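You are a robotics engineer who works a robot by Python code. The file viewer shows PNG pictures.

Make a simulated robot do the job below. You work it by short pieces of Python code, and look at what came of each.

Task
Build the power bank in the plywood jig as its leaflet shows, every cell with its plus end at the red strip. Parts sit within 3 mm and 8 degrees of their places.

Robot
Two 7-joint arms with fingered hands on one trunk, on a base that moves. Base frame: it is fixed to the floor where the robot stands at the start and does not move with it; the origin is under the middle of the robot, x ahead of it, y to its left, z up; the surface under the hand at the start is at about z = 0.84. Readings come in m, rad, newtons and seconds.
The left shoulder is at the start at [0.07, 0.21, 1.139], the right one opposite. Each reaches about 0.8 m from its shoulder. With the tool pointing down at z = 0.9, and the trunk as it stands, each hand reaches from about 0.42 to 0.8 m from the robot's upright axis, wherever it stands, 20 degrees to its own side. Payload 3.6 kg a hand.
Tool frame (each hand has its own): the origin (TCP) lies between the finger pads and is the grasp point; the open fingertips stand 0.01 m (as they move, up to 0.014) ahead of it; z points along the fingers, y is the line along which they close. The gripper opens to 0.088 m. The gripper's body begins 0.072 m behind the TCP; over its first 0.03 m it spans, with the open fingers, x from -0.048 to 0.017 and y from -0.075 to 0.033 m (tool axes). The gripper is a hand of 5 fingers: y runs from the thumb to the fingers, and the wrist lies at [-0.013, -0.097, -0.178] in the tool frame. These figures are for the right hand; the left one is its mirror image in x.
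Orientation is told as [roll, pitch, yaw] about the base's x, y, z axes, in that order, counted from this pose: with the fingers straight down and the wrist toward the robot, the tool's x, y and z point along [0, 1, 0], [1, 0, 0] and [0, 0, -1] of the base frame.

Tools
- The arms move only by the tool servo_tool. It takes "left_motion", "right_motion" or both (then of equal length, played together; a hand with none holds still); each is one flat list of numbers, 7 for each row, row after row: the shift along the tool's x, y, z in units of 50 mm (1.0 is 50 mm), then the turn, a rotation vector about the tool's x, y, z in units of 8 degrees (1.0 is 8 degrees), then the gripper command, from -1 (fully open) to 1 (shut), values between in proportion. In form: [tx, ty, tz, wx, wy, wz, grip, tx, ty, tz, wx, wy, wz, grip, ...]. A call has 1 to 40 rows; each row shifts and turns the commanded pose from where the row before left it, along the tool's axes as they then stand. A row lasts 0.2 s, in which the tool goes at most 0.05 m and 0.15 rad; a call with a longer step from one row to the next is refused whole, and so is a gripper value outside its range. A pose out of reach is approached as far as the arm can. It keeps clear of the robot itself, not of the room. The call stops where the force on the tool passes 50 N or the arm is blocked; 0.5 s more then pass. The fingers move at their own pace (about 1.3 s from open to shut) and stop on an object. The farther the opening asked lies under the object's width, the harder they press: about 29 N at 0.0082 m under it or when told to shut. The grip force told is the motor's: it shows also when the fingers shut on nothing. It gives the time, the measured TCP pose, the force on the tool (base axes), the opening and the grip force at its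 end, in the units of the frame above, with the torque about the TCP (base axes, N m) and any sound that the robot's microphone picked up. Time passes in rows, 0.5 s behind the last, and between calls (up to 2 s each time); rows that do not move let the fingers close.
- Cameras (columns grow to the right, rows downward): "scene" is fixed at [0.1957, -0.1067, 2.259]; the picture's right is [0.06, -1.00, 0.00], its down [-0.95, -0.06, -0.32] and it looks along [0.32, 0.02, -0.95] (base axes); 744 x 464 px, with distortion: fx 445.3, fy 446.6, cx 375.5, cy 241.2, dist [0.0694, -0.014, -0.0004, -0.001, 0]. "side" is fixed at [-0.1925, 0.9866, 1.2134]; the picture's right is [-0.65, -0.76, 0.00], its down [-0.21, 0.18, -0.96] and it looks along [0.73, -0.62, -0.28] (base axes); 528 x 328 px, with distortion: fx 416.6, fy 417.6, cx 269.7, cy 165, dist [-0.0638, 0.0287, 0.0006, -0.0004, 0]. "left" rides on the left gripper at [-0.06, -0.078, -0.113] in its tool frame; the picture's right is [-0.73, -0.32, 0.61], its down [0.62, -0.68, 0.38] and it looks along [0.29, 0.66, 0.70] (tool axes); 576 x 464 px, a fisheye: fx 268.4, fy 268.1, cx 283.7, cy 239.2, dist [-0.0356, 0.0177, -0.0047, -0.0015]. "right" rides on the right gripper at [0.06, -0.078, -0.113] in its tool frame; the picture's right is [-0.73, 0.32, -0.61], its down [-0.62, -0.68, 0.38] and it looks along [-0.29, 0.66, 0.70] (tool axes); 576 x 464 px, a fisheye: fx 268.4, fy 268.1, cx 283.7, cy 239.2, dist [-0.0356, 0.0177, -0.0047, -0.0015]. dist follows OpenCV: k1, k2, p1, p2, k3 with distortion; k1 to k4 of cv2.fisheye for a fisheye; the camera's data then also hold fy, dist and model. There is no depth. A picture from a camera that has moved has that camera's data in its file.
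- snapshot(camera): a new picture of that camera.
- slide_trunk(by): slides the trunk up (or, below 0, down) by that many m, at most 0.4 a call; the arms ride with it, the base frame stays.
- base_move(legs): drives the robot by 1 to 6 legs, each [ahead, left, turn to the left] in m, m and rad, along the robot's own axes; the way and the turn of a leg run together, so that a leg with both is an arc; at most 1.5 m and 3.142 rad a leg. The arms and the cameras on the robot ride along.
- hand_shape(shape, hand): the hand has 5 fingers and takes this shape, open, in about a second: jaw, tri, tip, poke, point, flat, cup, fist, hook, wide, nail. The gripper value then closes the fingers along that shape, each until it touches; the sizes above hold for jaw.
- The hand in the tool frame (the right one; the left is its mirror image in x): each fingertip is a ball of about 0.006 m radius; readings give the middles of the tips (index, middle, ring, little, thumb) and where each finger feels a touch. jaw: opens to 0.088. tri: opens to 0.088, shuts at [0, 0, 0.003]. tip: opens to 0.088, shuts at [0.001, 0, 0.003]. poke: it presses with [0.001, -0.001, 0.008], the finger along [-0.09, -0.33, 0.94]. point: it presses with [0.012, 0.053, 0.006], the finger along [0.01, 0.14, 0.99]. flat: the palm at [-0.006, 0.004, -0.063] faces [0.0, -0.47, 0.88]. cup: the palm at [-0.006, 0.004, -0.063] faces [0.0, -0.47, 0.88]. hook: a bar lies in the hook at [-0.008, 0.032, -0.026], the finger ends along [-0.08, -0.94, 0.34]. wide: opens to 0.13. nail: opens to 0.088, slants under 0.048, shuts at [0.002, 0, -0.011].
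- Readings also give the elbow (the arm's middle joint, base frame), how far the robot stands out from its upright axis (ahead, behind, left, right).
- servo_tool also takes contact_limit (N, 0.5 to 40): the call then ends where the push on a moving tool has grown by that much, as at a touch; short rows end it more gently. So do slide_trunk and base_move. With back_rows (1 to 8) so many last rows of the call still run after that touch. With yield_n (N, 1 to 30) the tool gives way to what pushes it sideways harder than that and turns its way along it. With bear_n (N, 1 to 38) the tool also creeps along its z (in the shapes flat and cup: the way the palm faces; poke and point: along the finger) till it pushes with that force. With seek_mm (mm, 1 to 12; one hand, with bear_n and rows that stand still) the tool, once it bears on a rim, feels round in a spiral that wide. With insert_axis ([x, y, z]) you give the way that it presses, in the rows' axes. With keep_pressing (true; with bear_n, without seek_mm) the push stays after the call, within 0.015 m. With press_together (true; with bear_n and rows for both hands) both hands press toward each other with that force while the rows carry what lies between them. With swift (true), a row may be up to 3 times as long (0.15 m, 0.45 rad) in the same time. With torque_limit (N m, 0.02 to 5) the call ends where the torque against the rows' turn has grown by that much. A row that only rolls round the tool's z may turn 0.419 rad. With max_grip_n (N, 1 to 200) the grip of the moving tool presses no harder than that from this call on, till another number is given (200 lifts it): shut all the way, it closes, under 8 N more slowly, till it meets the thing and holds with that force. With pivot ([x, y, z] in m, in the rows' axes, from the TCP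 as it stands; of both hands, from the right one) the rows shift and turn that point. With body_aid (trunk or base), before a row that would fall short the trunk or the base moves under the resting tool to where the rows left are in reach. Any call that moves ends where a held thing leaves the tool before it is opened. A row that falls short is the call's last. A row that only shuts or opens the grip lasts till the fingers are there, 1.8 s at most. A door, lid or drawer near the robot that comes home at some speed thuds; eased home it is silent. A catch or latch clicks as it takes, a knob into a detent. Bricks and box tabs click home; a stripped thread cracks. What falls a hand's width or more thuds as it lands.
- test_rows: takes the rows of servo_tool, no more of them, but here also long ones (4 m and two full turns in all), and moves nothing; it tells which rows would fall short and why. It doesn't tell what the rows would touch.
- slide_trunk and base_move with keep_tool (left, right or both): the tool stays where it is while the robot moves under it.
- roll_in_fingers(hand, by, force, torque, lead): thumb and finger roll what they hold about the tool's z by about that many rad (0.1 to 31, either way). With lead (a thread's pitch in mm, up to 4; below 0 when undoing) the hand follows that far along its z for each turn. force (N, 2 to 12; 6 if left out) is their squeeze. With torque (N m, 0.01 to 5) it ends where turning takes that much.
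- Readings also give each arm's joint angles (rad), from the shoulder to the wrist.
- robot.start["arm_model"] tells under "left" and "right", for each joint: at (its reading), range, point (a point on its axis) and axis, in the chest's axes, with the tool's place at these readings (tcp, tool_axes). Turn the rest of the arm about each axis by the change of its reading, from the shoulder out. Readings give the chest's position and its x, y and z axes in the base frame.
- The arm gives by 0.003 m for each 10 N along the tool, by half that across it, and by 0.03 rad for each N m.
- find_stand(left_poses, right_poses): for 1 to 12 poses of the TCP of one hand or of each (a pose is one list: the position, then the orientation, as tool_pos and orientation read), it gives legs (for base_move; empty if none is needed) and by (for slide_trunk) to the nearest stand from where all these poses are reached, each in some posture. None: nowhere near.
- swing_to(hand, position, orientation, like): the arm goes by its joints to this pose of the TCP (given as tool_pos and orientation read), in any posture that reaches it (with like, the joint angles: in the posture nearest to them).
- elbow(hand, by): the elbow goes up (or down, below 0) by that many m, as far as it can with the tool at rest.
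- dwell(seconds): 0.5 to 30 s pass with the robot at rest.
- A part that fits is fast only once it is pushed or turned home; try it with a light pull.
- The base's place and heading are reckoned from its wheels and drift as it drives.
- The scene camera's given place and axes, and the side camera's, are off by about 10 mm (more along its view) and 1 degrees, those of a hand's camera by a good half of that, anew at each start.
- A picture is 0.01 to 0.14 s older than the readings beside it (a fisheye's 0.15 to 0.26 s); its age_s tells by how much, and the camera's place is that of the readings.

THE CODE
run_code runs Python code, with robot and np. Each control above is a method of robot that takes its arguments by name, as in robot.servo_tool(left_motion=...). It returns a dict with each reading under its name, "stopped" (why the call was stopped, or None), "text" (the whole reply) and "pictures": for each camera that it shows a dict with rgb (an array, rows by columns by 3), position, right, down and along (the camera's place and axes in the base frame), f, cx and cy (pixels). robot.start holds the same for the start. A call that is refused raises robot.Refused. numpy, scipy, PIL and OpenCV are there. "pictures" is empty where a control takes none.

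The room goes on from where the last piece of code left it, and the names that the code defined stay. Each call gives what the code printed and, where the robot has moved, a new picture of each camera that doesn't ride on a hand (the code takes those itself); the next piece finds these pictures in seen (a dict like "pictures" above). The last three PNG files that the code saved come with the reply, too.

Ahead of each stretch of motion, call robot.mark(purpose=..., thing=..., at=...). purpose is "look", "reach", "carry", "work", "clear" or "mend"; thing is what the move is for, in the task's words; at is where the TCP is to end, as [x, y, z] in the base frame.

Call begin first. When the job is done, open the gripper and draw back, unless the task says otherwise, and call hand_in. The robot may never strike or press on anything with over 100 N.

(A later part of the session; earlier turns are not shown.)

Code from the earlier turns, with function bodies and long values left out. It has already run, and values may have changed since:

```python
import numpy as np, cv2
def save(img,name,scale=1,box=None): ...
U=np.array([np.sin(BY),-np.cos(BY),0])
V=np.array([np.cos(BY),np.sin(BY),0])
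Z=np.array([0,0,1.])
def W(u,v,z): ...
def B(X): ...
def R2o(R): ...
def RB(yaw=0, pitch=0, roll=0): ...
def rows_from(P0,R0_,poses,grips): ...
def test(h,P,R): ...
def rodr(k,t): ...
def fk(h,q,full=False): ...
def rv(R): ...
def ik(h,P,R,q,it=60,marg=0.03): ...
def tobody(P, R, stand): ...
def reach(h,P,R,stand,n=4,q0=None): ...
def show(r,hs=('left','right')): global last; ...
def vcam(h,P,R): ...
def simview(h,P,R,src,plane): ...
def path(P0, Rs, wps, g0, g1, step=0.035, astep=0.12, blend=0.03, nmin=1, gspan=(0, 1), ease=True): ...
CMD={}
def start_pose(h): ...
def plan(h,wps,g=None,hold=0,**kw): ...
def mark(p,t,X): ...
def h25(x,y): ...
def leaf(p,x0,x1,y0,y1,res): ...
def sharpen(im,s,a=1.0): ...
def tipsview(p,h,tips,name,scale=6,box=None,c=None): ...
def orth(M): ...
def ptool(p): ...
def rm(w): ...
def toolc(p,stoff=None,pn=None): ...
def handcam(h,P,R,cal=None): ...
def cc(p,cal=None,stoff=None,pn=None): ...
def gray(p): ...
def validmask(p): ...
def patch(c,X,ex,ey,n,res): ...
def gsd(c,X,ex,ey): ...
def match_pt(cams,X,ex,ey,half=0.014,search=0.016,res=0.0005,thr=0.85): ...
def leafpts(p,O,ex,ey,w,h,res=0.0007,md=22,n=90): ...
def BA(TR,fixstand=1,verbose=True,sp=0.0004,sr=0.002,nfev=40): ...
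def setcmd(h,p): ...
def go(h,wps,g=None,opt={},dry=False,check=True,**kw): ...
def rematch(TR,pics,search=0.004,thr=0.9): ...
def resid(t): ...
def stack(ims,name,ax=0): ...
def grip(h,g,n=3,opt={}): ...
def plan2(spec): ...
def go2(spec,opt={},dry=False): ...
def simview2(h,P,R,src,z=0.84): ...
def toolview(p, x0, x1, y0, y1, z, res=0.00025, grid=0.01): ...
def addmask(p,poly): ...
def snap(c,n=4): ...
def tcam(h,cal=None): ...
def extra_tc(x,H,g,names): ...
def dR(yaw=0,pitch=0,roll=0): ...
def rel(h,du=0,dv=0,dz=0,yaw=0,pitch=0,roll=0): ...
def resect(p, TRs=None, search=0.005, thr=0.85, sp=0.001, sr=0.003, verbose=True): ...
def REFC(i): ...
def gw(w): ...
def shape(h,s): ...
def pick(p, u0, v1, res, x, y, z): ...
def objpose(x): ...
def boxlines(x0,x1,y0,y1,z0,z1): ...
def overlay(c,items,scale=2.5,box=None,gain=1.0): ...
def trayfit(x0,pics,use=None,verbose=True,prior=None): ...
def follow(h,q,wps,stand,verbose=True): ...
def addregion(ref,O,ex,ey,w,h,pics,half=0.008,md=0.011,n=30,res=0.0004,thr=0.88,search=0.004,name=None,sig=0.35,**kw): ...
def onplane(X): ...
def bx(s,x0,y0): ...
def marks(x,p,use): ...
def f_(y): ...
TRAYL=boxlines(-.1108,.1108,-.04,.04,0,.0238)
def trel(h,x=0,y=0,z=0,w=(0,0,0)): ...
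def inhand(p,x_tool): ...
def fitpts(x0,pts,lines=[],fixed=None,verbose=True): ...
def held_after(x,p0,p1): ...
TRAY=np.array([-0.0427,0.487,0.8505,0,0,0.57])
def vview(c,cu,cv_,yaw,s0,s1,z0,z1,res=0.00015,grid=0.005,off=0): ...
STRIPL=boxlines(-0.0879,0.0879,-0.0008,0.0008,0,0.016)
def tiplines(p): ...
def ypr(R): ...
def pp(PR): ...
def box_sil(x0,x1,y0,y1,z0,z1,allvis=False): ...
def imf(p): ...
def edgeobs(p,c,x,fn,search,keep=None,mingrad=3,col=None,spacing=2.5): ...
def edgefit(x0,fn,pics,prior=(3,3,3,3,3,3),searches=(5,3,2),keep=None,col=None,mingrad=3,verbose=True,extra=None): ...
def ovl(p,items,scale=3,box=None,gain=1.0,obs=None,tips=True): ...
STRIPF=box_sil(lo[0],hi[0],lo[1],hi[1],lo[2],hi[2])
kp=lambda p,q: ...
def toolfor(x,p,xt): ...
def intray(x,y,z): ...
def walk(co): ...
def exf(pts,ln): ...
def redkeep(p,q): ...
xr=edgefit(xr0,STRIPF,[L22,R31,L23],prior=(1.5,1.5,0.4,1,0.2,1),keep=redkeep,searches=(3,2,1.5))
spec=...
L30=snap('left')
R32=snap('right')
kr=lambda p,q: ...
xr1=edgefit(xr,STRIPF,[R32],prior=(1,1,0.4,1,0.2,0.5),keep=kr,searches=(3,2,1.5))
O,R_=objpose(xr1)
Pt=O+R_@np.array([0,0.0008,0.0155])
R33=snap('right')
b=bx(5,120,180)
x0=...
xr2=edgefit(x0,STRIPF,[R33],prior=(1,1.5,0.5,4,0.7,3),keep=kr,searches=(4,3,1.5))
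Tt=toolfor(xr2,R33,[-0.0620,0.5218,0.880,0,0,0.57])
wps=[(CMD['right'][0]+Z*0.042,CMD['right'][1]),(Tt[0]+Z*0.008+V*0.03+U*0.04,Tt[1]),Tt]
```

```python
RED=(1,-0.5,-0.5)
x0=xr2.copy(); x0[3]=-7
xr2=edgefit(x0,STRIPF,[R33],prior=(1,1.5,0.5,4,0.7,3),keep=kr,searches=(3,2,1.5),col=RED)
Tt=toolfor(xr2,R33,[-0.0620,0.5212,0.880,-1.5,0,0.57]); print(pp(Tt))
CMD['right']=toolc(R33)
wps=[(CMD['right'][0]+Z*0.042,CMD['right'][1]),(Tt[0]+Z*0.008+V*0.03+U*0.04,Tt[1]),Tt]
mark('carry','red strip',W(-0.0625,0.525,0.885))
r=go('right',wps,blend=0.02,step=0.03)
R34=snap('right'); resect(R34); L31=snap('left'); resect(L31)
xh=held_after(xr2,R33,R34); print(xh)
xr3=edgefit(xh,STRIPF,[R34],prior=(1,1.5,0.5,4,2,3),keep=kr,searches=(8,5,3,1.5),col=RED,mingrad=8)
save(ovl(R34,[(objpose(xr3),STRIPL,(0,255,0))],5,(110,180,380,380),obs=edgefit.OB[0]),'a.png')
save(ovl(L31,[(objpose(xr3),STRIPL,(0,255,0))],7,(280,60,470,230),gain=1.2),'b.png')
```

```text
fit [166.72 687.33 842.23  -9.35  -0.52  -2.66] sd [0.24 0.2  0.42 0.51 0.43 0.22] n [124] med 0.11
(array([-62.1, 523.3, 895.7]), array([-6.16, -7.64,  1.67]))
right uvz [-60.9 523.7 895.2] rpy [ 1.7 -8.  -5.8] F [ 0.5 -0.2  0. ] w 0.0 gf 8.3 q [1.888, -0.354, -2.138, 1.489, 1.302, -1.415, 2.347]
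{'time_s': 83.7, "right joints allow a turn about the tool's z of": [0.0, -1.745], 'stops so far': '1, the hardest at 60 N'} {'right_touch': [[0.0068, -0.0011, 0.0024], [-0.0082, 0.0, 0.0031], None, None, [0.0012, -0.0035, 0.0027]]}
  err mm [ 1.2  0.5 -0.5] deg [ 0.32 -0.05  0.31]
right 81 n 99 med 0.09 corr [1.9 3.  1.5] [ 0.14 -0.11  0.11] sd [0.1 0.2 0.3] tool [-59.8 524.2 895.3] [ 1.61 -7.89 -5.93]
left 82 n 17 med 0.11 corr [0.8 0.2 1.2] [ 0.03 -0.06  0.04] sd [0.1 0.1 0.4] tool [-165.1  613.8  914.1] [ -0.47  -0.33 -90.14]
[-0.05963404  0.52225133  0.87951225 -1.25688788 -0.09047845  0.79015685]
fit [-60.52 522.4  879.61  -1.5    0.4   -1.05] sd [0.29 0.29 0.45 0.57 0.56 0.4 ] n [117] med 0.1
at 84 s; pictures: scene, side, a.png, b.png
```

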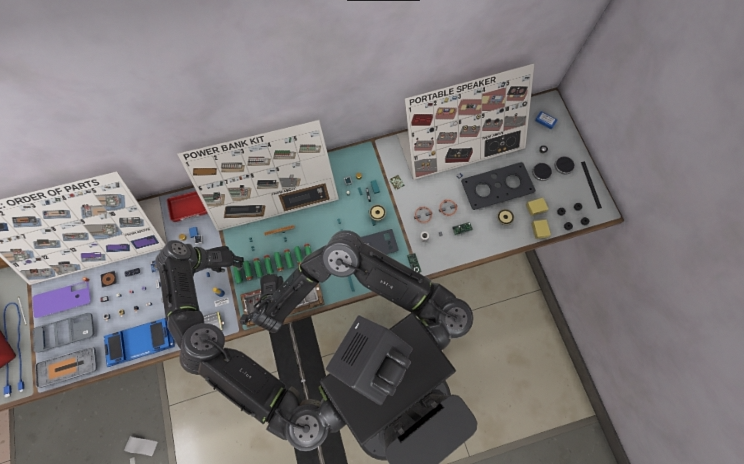

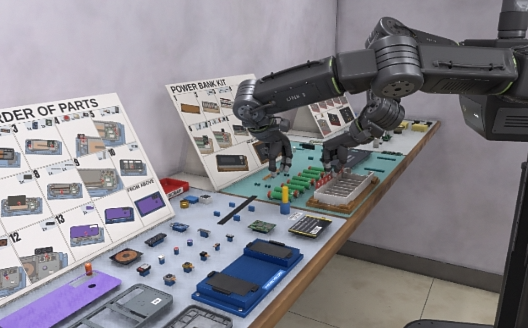

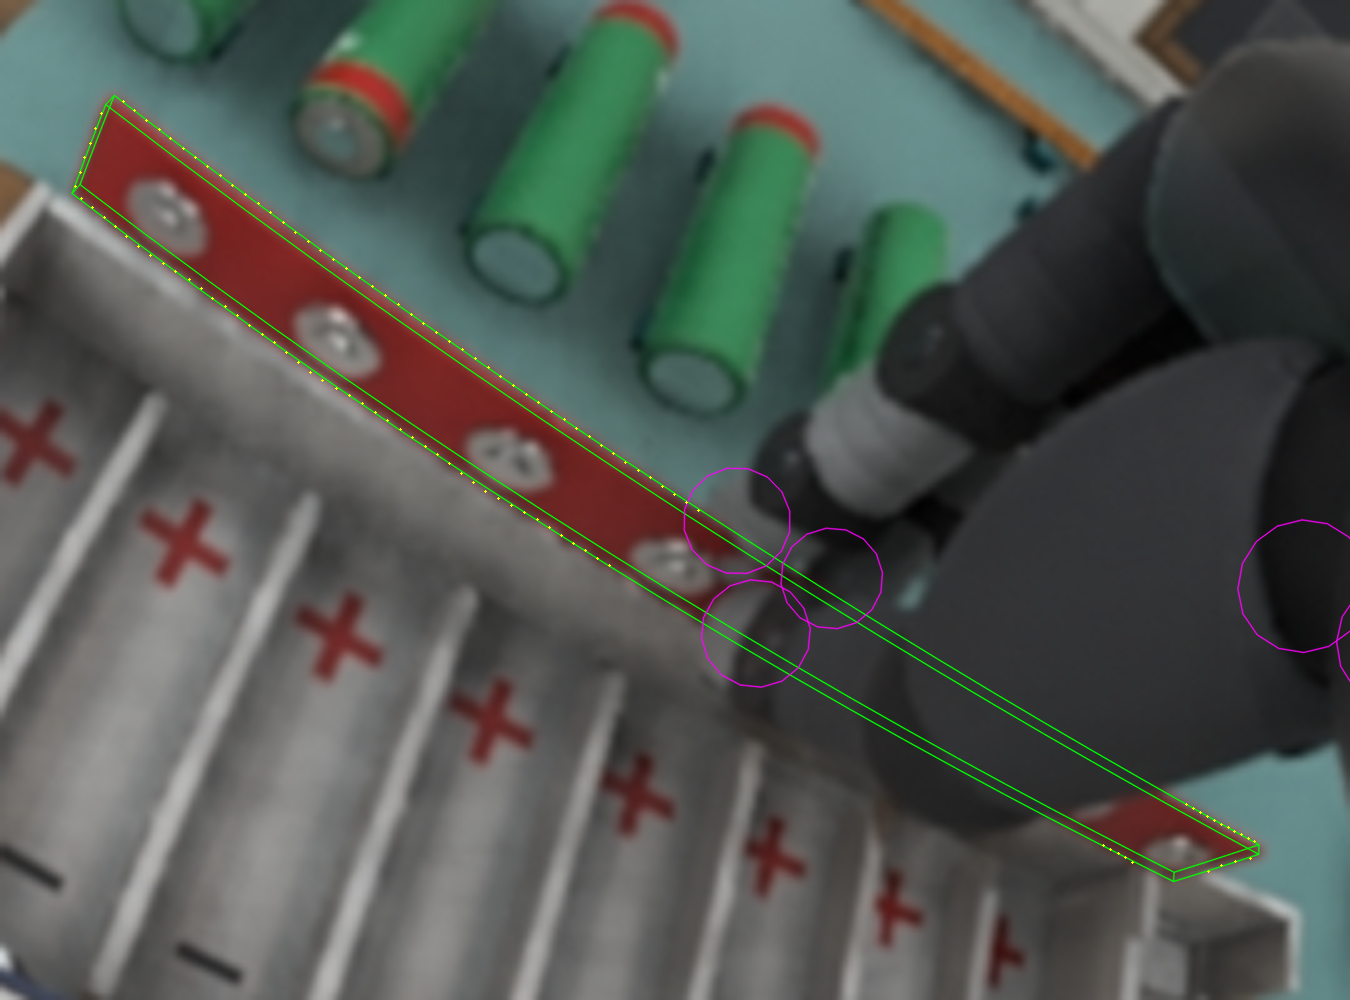

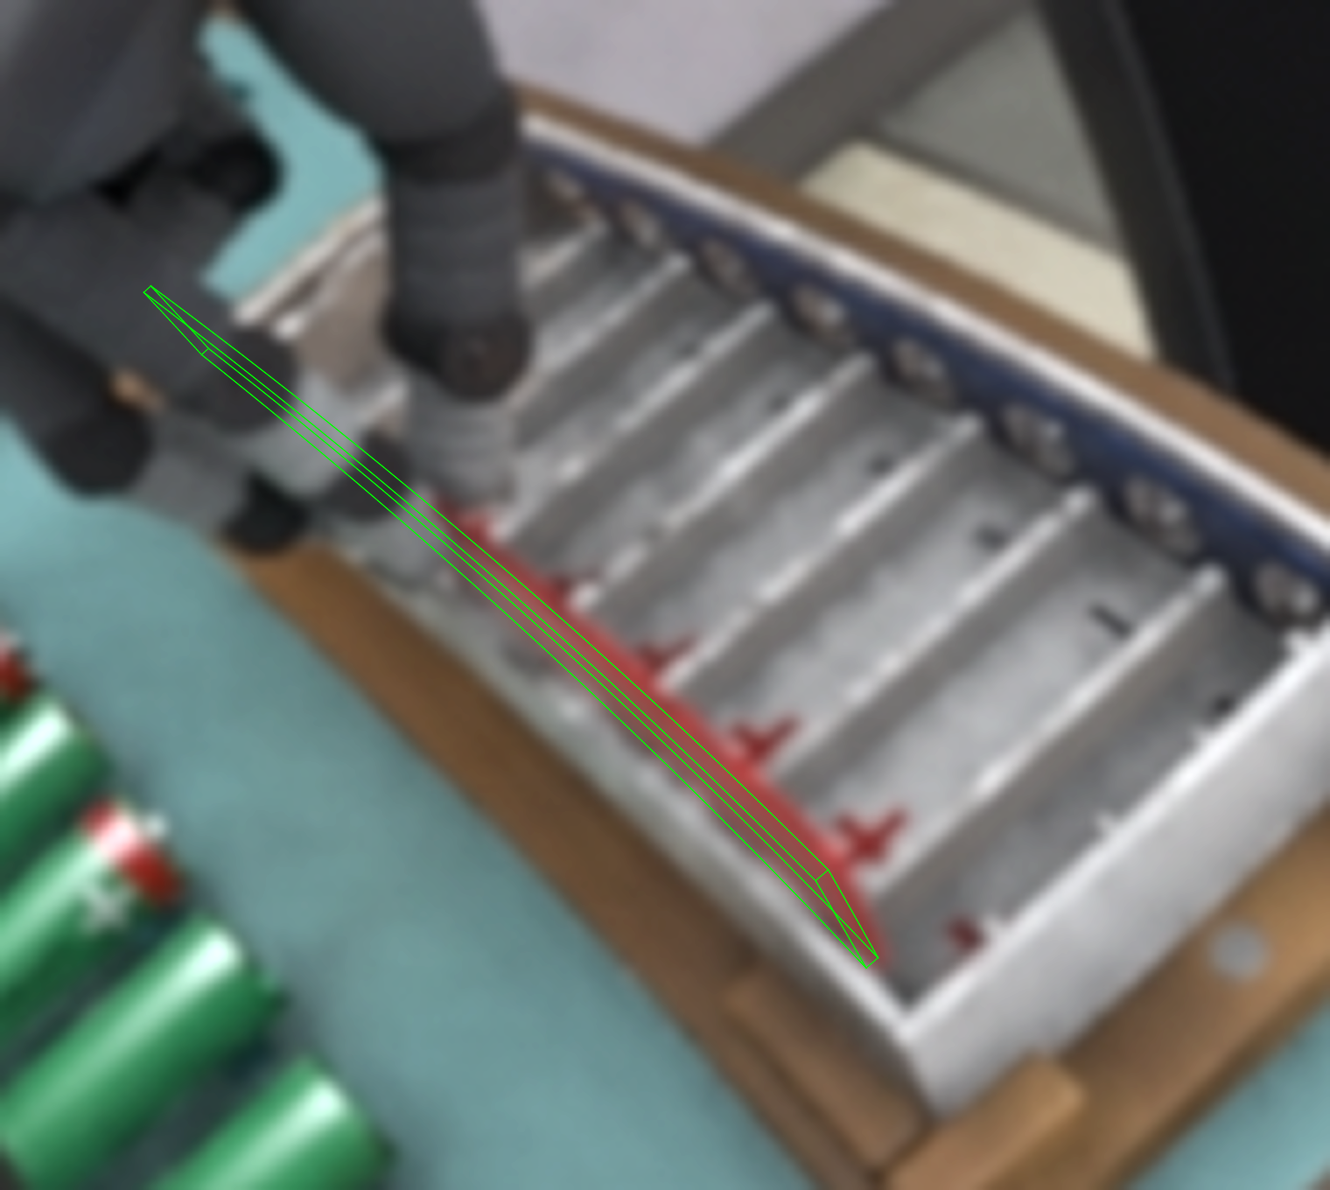

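```python
kr2=lambda p,q: (q[0]<-0.012 or q[0]>0.07) if p['cam']=='right' else q[0]<-0.02
xr4=edgefit(xr3,STRIPF,[R34,L31],prior=(1,1.5,1,4,2,3),keep=kr2,searches=(3,2,1.5),col=RED,mingrad=8)
O,R_=objpose(xr4); print([np.round(B(O+R_@np.array(q))*1000,1) for q in [(-0.0879,0,0),(0.0879,0,0)]])
print([np.round(intray(x,0.0375,0.02)*1000,1) for x in (-0.1083,0.0687)])
save(ovl(R34,[(objpose(xr4),STRIPL,(0,255,0)),(objpose(TRAY),TRAYL,(255,255,0))],5,(110,180,380,380),obs=edgefit.OB[0]),'a.png')
save(ovl(L31,[(objpose(xr4),STRIPL,(0,255,0)),(objpose(TRAY),TRAYL,(255,255,0))],7,(280,60,490,230),gain=1.2,obs=edgefit.OB[1]),'b.png')
```

```text
fit [-60.23 521.96 880.51  -0.25   1.17  -0.49] sd [0.2  0.18 0.25 0.42 0.22 0.15] n [117, 43] med 0.17
[array([-148.1,  522.7,  882.3]), array([ 27.6, 521.2, 878.7])]
[array([-151.4,  523.4,  870.5]), array([ 25.6, 525.2, 870.5])]
at 84 s; pictures: a.png, b.png
```

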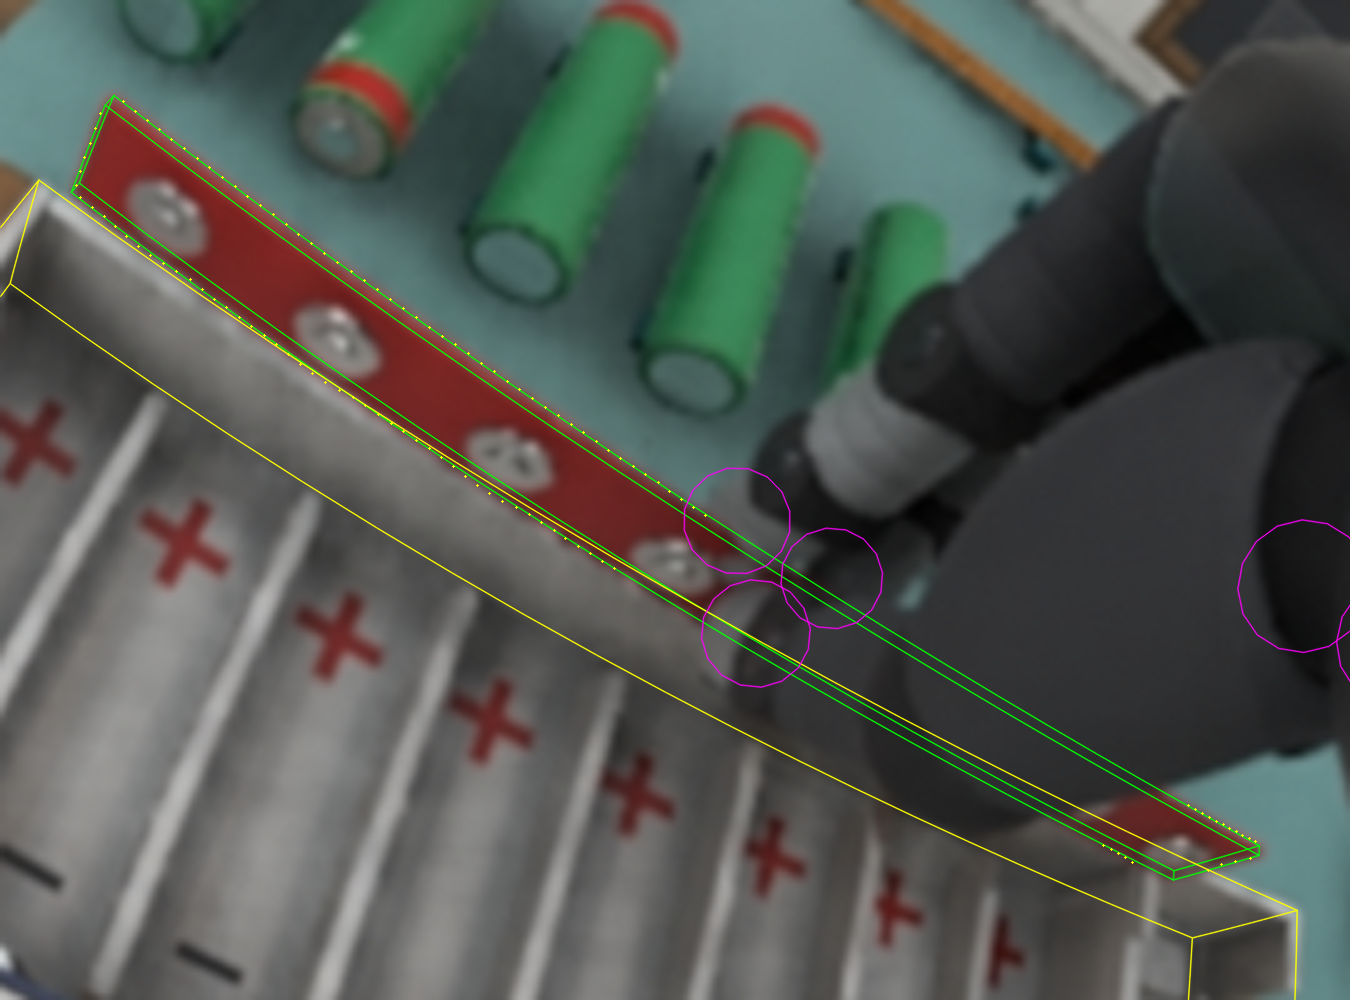

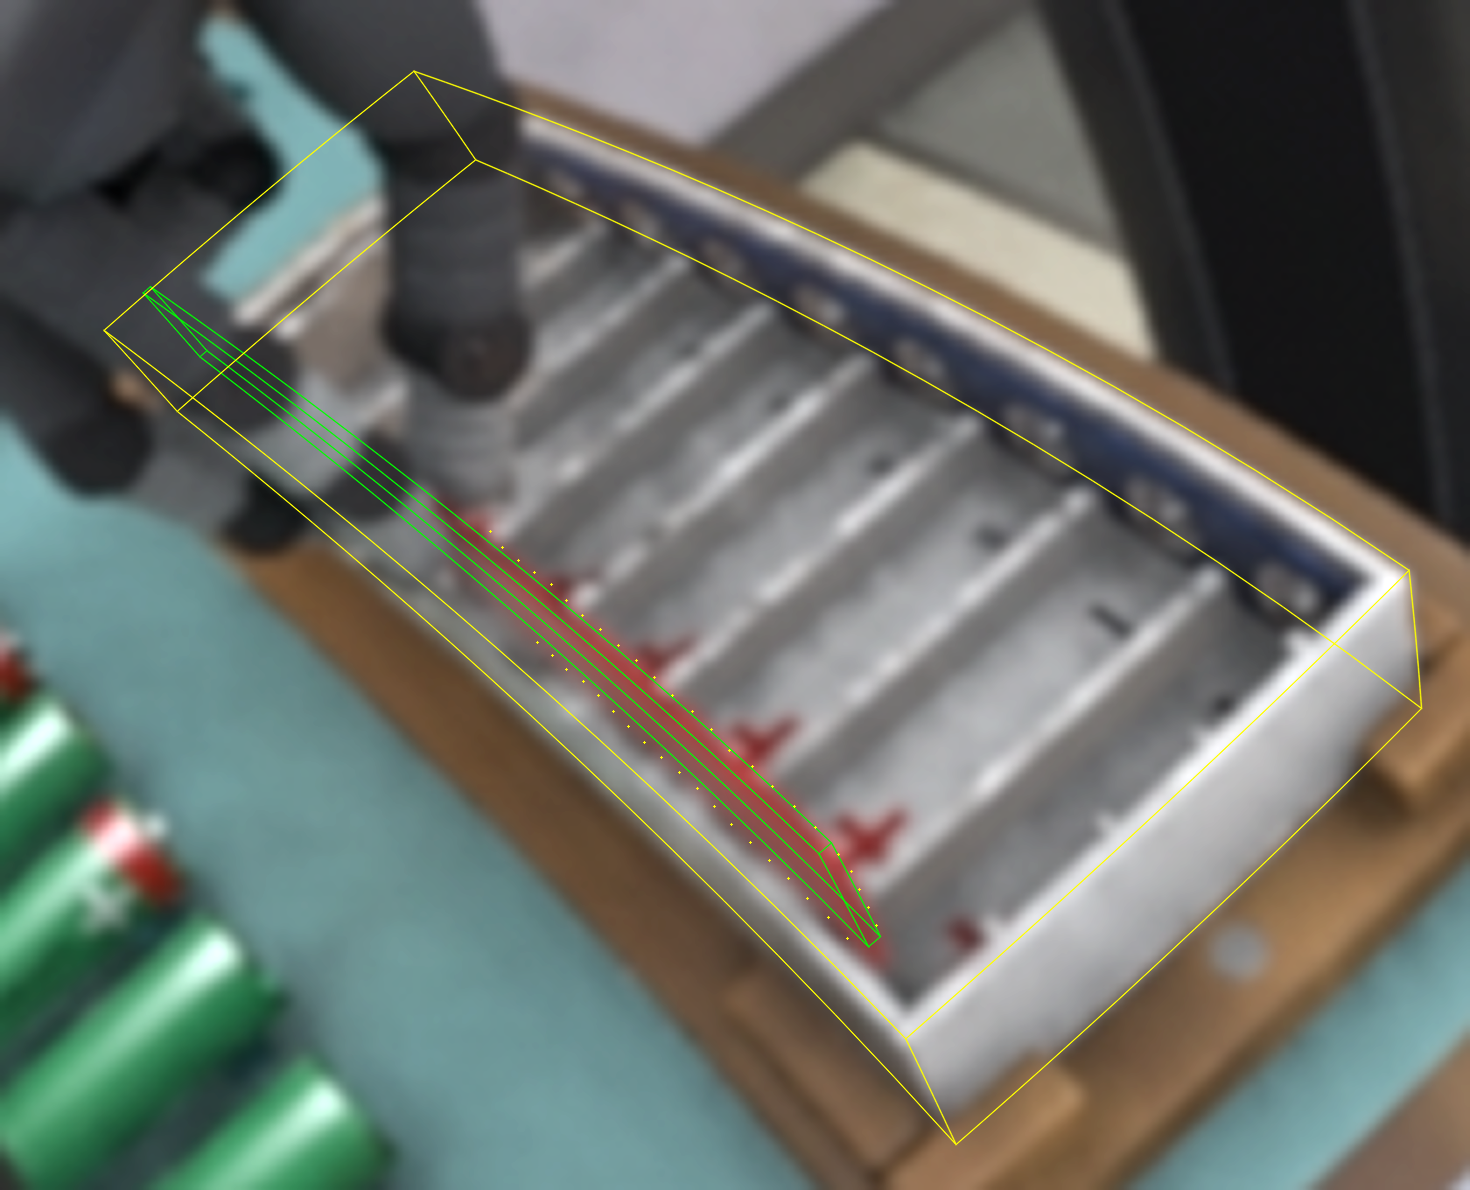

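```python
b7=bx(7,280,60)
ex=exf([(L31,b7(879,966),(-0.0879,0,0))]*3,[(L31,b7(858,915),(-0.0879,0,0),(-0.0879,0,0.016))])
xr4=edgefit(xr3,STRIPF,[R34],prior=(1,1.5,1,4,2,3),keep=kr2,searches=(2,1.5),col=RED,mingrad=8,extra=ex)
O,R_=objpose(xr4); print([np.round(B(O+R_@np.array(q))*1000,1) for q in [(-0.0879,0,0),(0.0879,0,0)]])
stack([overlay(cc(L31),[],16,(375,160,425,215),1.2),ovl(L31,[(objpose(xr4),STRIPL,(0,255,0)),(objpose(TRAY),TRAYL,(255,255,0))],16,(375,160,425,215),gain=1.2)],'b.png',1)
vview(cc(R34),-0.062,0.5243,0.57,-0.1,0.1,0.85,0.90)
```

```text
fit [-61.91 521.91 880.48  -0.86   0.31  -1.13] sd [0.2  0.2  0.3  0.45 0.2  0.13] n [113] med 0.1
[array([-149.8,  523.6,  881. ]), array([ 26. , 520.2, 880. ])]
at 84 s; pictures: b.png
```

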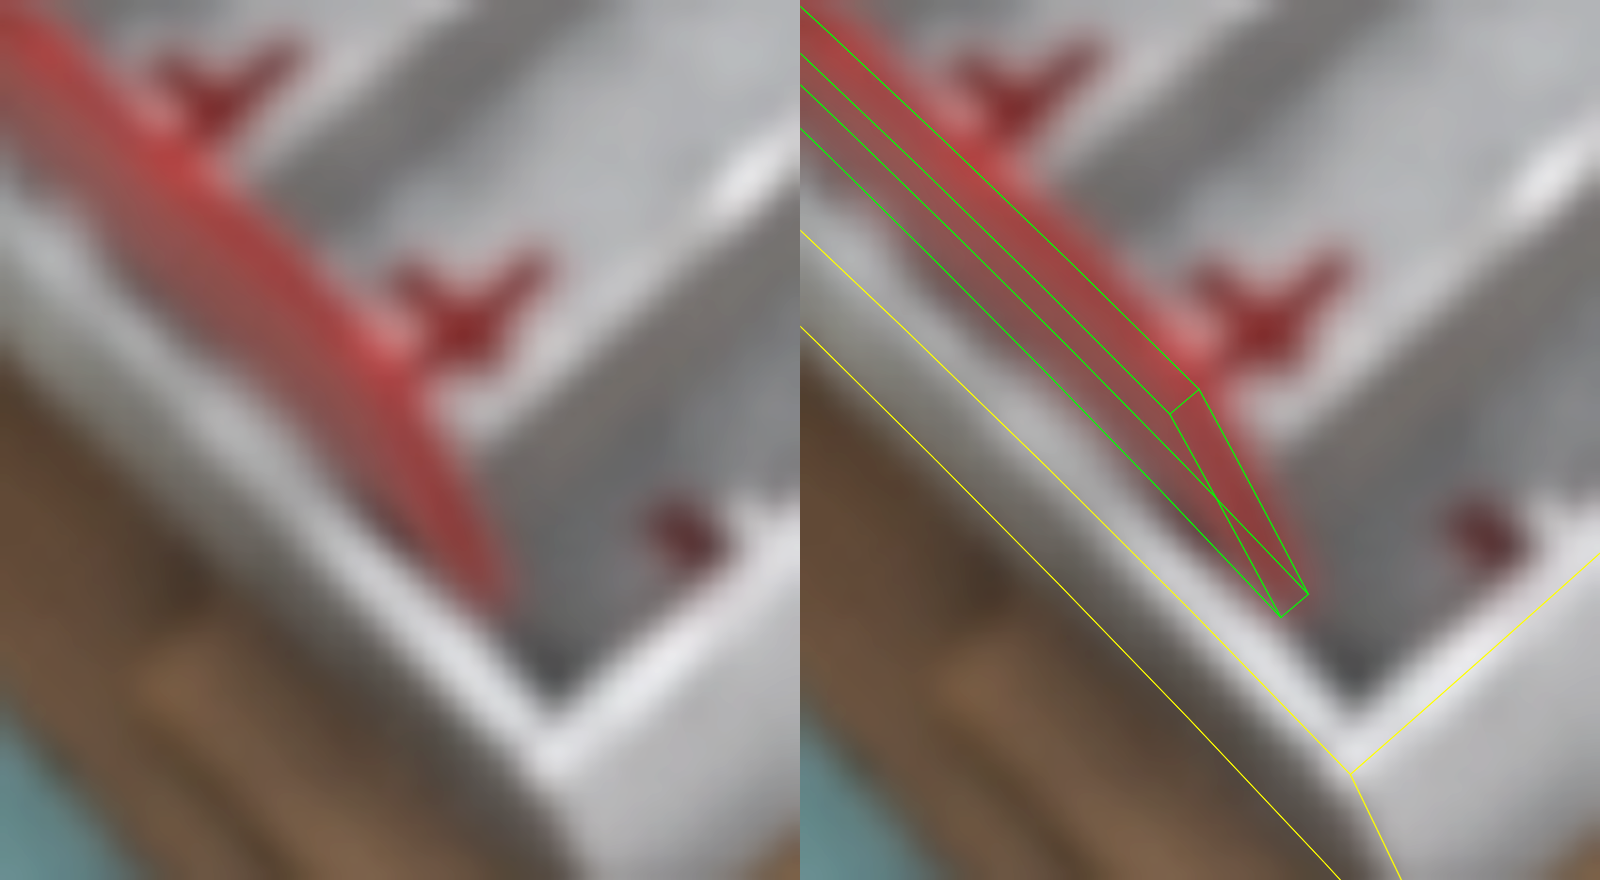

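```python
xr4[0]=-0.0611; xr4[2]=0.8802; xr4[5]=-0.9
T1=toolfor(xr4,R34,[-0.0626,0.5213,0.8775,-0.8,0,0.57]); T2=toolfor(xr4,R34,[-0.0626,0.5215,0.8700,-0.8,0,0.57]); print(pp(T1),pp(T2))
CMD['right']=toolc(R34)
r=go('right',[T1,T2],opt=dict(contact_limit=3),step=0.002,blend=0.001)
R35=snap('right'); resect(R35); L32=snap('left'); resect(L32)
xh=held_after(xr4,R34,R35); print(xh)
xr5=edgefit(xh,STRIPF,[R35],prior=(1,1.5,0.5,4,2,3),keep=kr,searches=(6,3,1.5),col=RED,mingrad=8)
save(ovl(R35,[(objpose(xr5),STRIPL,(0,255,0))],5,(110,180,380,380),obs=edgefit.OB[0]),'a.png')
stack([overlay(cc(L32),[],8,(320,110,430,225),1.2),ovl(L32,[(objpose(xr5),STRIPL,(0,255,0))],8,(320,110,430,225),gain=1.2)],'b.png',1)
```

```text
(array([-61.5, 523.7, 892.6]), array([-4.42, -7.97,  1.3 ])) (array([-61.5, 523.9, 885.1]), array([-4.42, -7.97,  1.3 ]))
right uvz [-62.4 522.3 883.6] rpy [ 1.5 -8.3 -4.7] F [-0.8  0.7  0.3] w 0.0 gf 7.8 q [1.866, -0.367, -2.157, 1.478, 1.276, -1.405, 2.349]
{'time_s': 85.5, "right joints allow a turn about the tool's z of": [0.0, -1.745], 'stops so far': '1, the hardest at 60 N'} {'right_touch': [[0.0072, -0.0009, 0.0038], [-0.0079, -0.0005, 0.003], None, None, [0.0013, -0.0043, 0.0029]]}
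  err mm [-1.  -1.6 -1.5] deg [ 0.35  0.21 -0.25]
right 83 n 97 med 0.08 corr [1.2 1.2 1.6] [-0.11  0.07  0.14] sd [0.1 0.2 0.3] tool [-63.2 522.2 884.9] [ 1.55 -8.25 -4.81]
left 84 n 17 med 0.12 corr [0.9 0.5 1.3] [ 0.05 -0.01  0.06] sd [0.1 0.1 0.4] tool [-164.9  613.8  914.1] [ -0.44  -0.29 -90.13]
[-0.06439076  0.51991528  0.86984364 -0.50139719  0.22114502  0.21655456]
fit [-64.45 520.17 869.74  -3.33   2.87  -1.36] sd [0.28 0.3  0.44 0.65 0.58 0.44] n [116] med 0.14
at 85 s; pictures: scene, side, a.png, b.png
```

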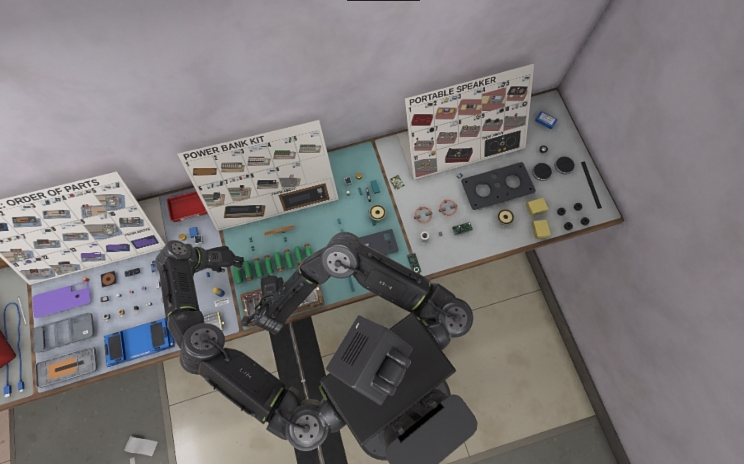

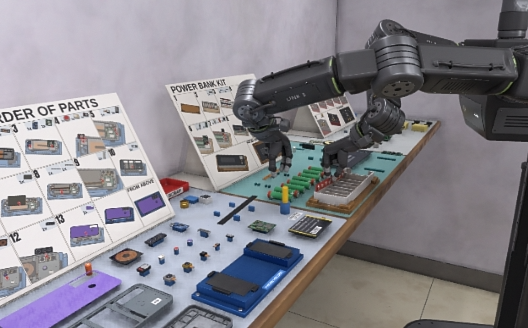

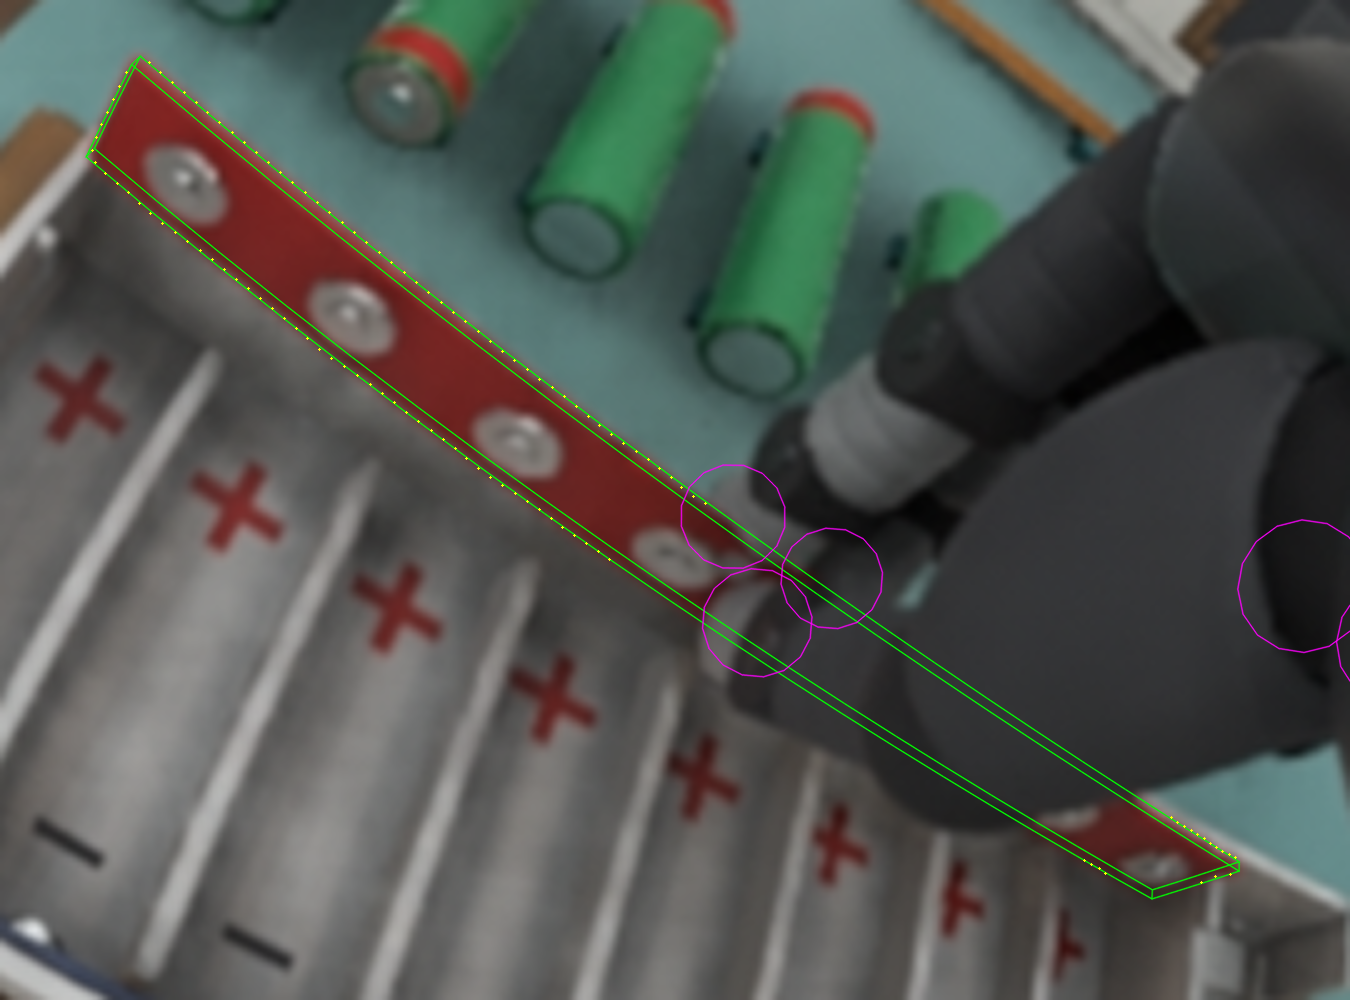

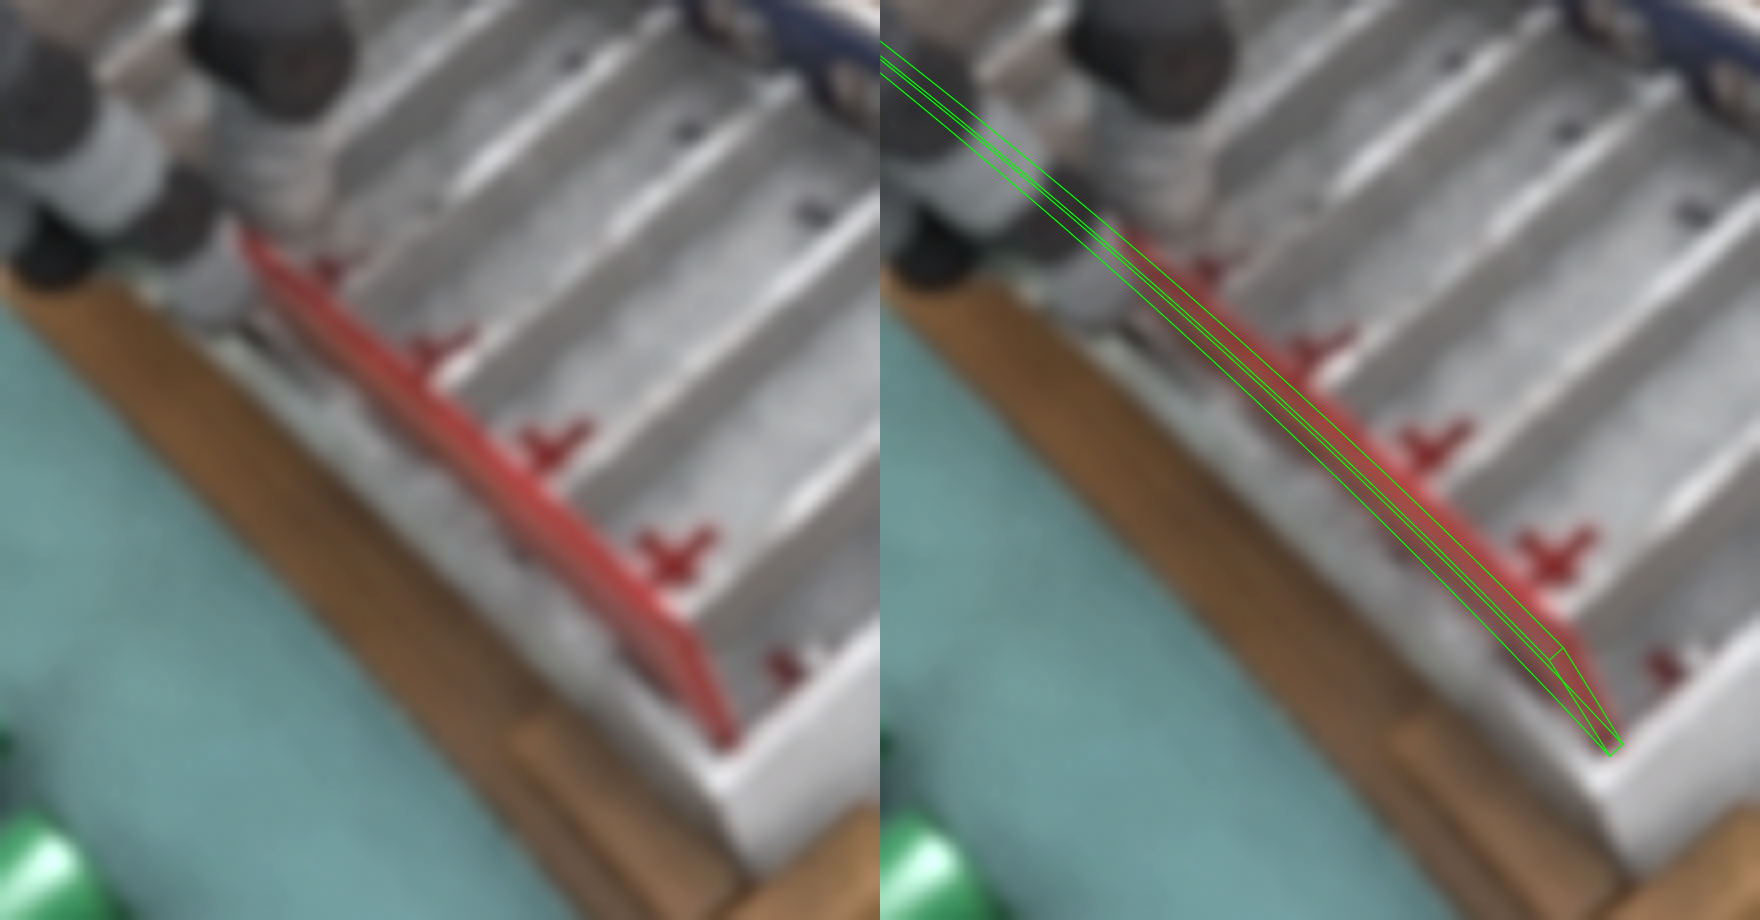

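```python
T1=toolfor(xr5,R35,[-0.0626,0.5218,0.8700,-2.5,2.87,0.4]); T2=toolfor(xr5,R35,[-0.0626,0.5222,0.8693,-2.0,0.3,0.6]); print(pp(T1),pp(T2))
CMD['right']=toolc(R35)
r=go('right',[T1,T2],opt=dict(contact_limit=3),step=0.001,astep=0.015,blend=0.0005)
R36=snap('right'); resect(R36); L33=snap('left'); resect(L33)
xh=held_after(xr5,R35,R36); print(xh)
xr6=edgefit(xh,STRIPF,[R36],prior=(1,1.5,0.5,4,2,3),keep=kr,searches=(6,3,1.5),col=RED,mingrad=8)
save(ovl(R36,[(objpose(xr6),STRIPL,(0,255,0))],5,(110,180,380,380),obs=edgefit.OB[0]),'a.png')
stack([overlay(cc(L33),[],8,(320,110,430,225),1.2),ovl(L33,[(objpose(xr6),STRIPL,(0,255,0))],8,(320,110,430,225),gain=1.2)],'b.png',1)
```

```text
(array([-61.4, 523.6, 885.2]), array([-3.1 , -9.08,  1.6 ])) (array([-62.1, 523.9, 884.6]), array([-2.49, -9.72, -0.97]))
right uvz [-61.4 522.6 883.5] rpy [-0.9 -9.4 -2.1] F [ 1.8 -0.3  0. ] w 0.0 gf 8.0 q [1.868, -0.38, -2.166, 1.47, 1.272, -1.412, 2.299]
{'time_s': 87.3, "right joints allow a turn about the tool's z of": [0.0, -1.571], 'stops so far': '1, the hardest at 60 N'} {'right_touch': [[0.0069, -0.001, 0.0027], [-0.009, -0.0001, 0.0031], None, None, [0.0001, -0.004, 0.0033]]}
  err mm [ 0.7 -1.3 -1.1] deg [-0.32  0.12  0.39]
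right 85 n 93 med 0.09 corr [ 0.3  2.  -0.6] [-0.17  0.2   0.08] sd [0.1 0.2 0.3] tool [-62.6 523.7 883.9] [-0.71 -9.22 -2.45]
left 86 n 18 med 0.14 corr [1.2 0.7 1.1] [0.03 0.   0.04] sd [0.1 0.1 0.4] tool [-164.5  613.7  914. ] [ -0.47  -0.27 -90.15]
[-0.06316599  0.52185215  0.86870954 -2.48844308  0.58335537  0.68178254]
fit [-63.56 522.   868.67  -3.57   3.41  -0.42] sd [0.25 0.32 0.44 0.68 0.53 0.43] n [116] med 0.12
at 87 s; pictures: scene, side, a.png, b.png
```

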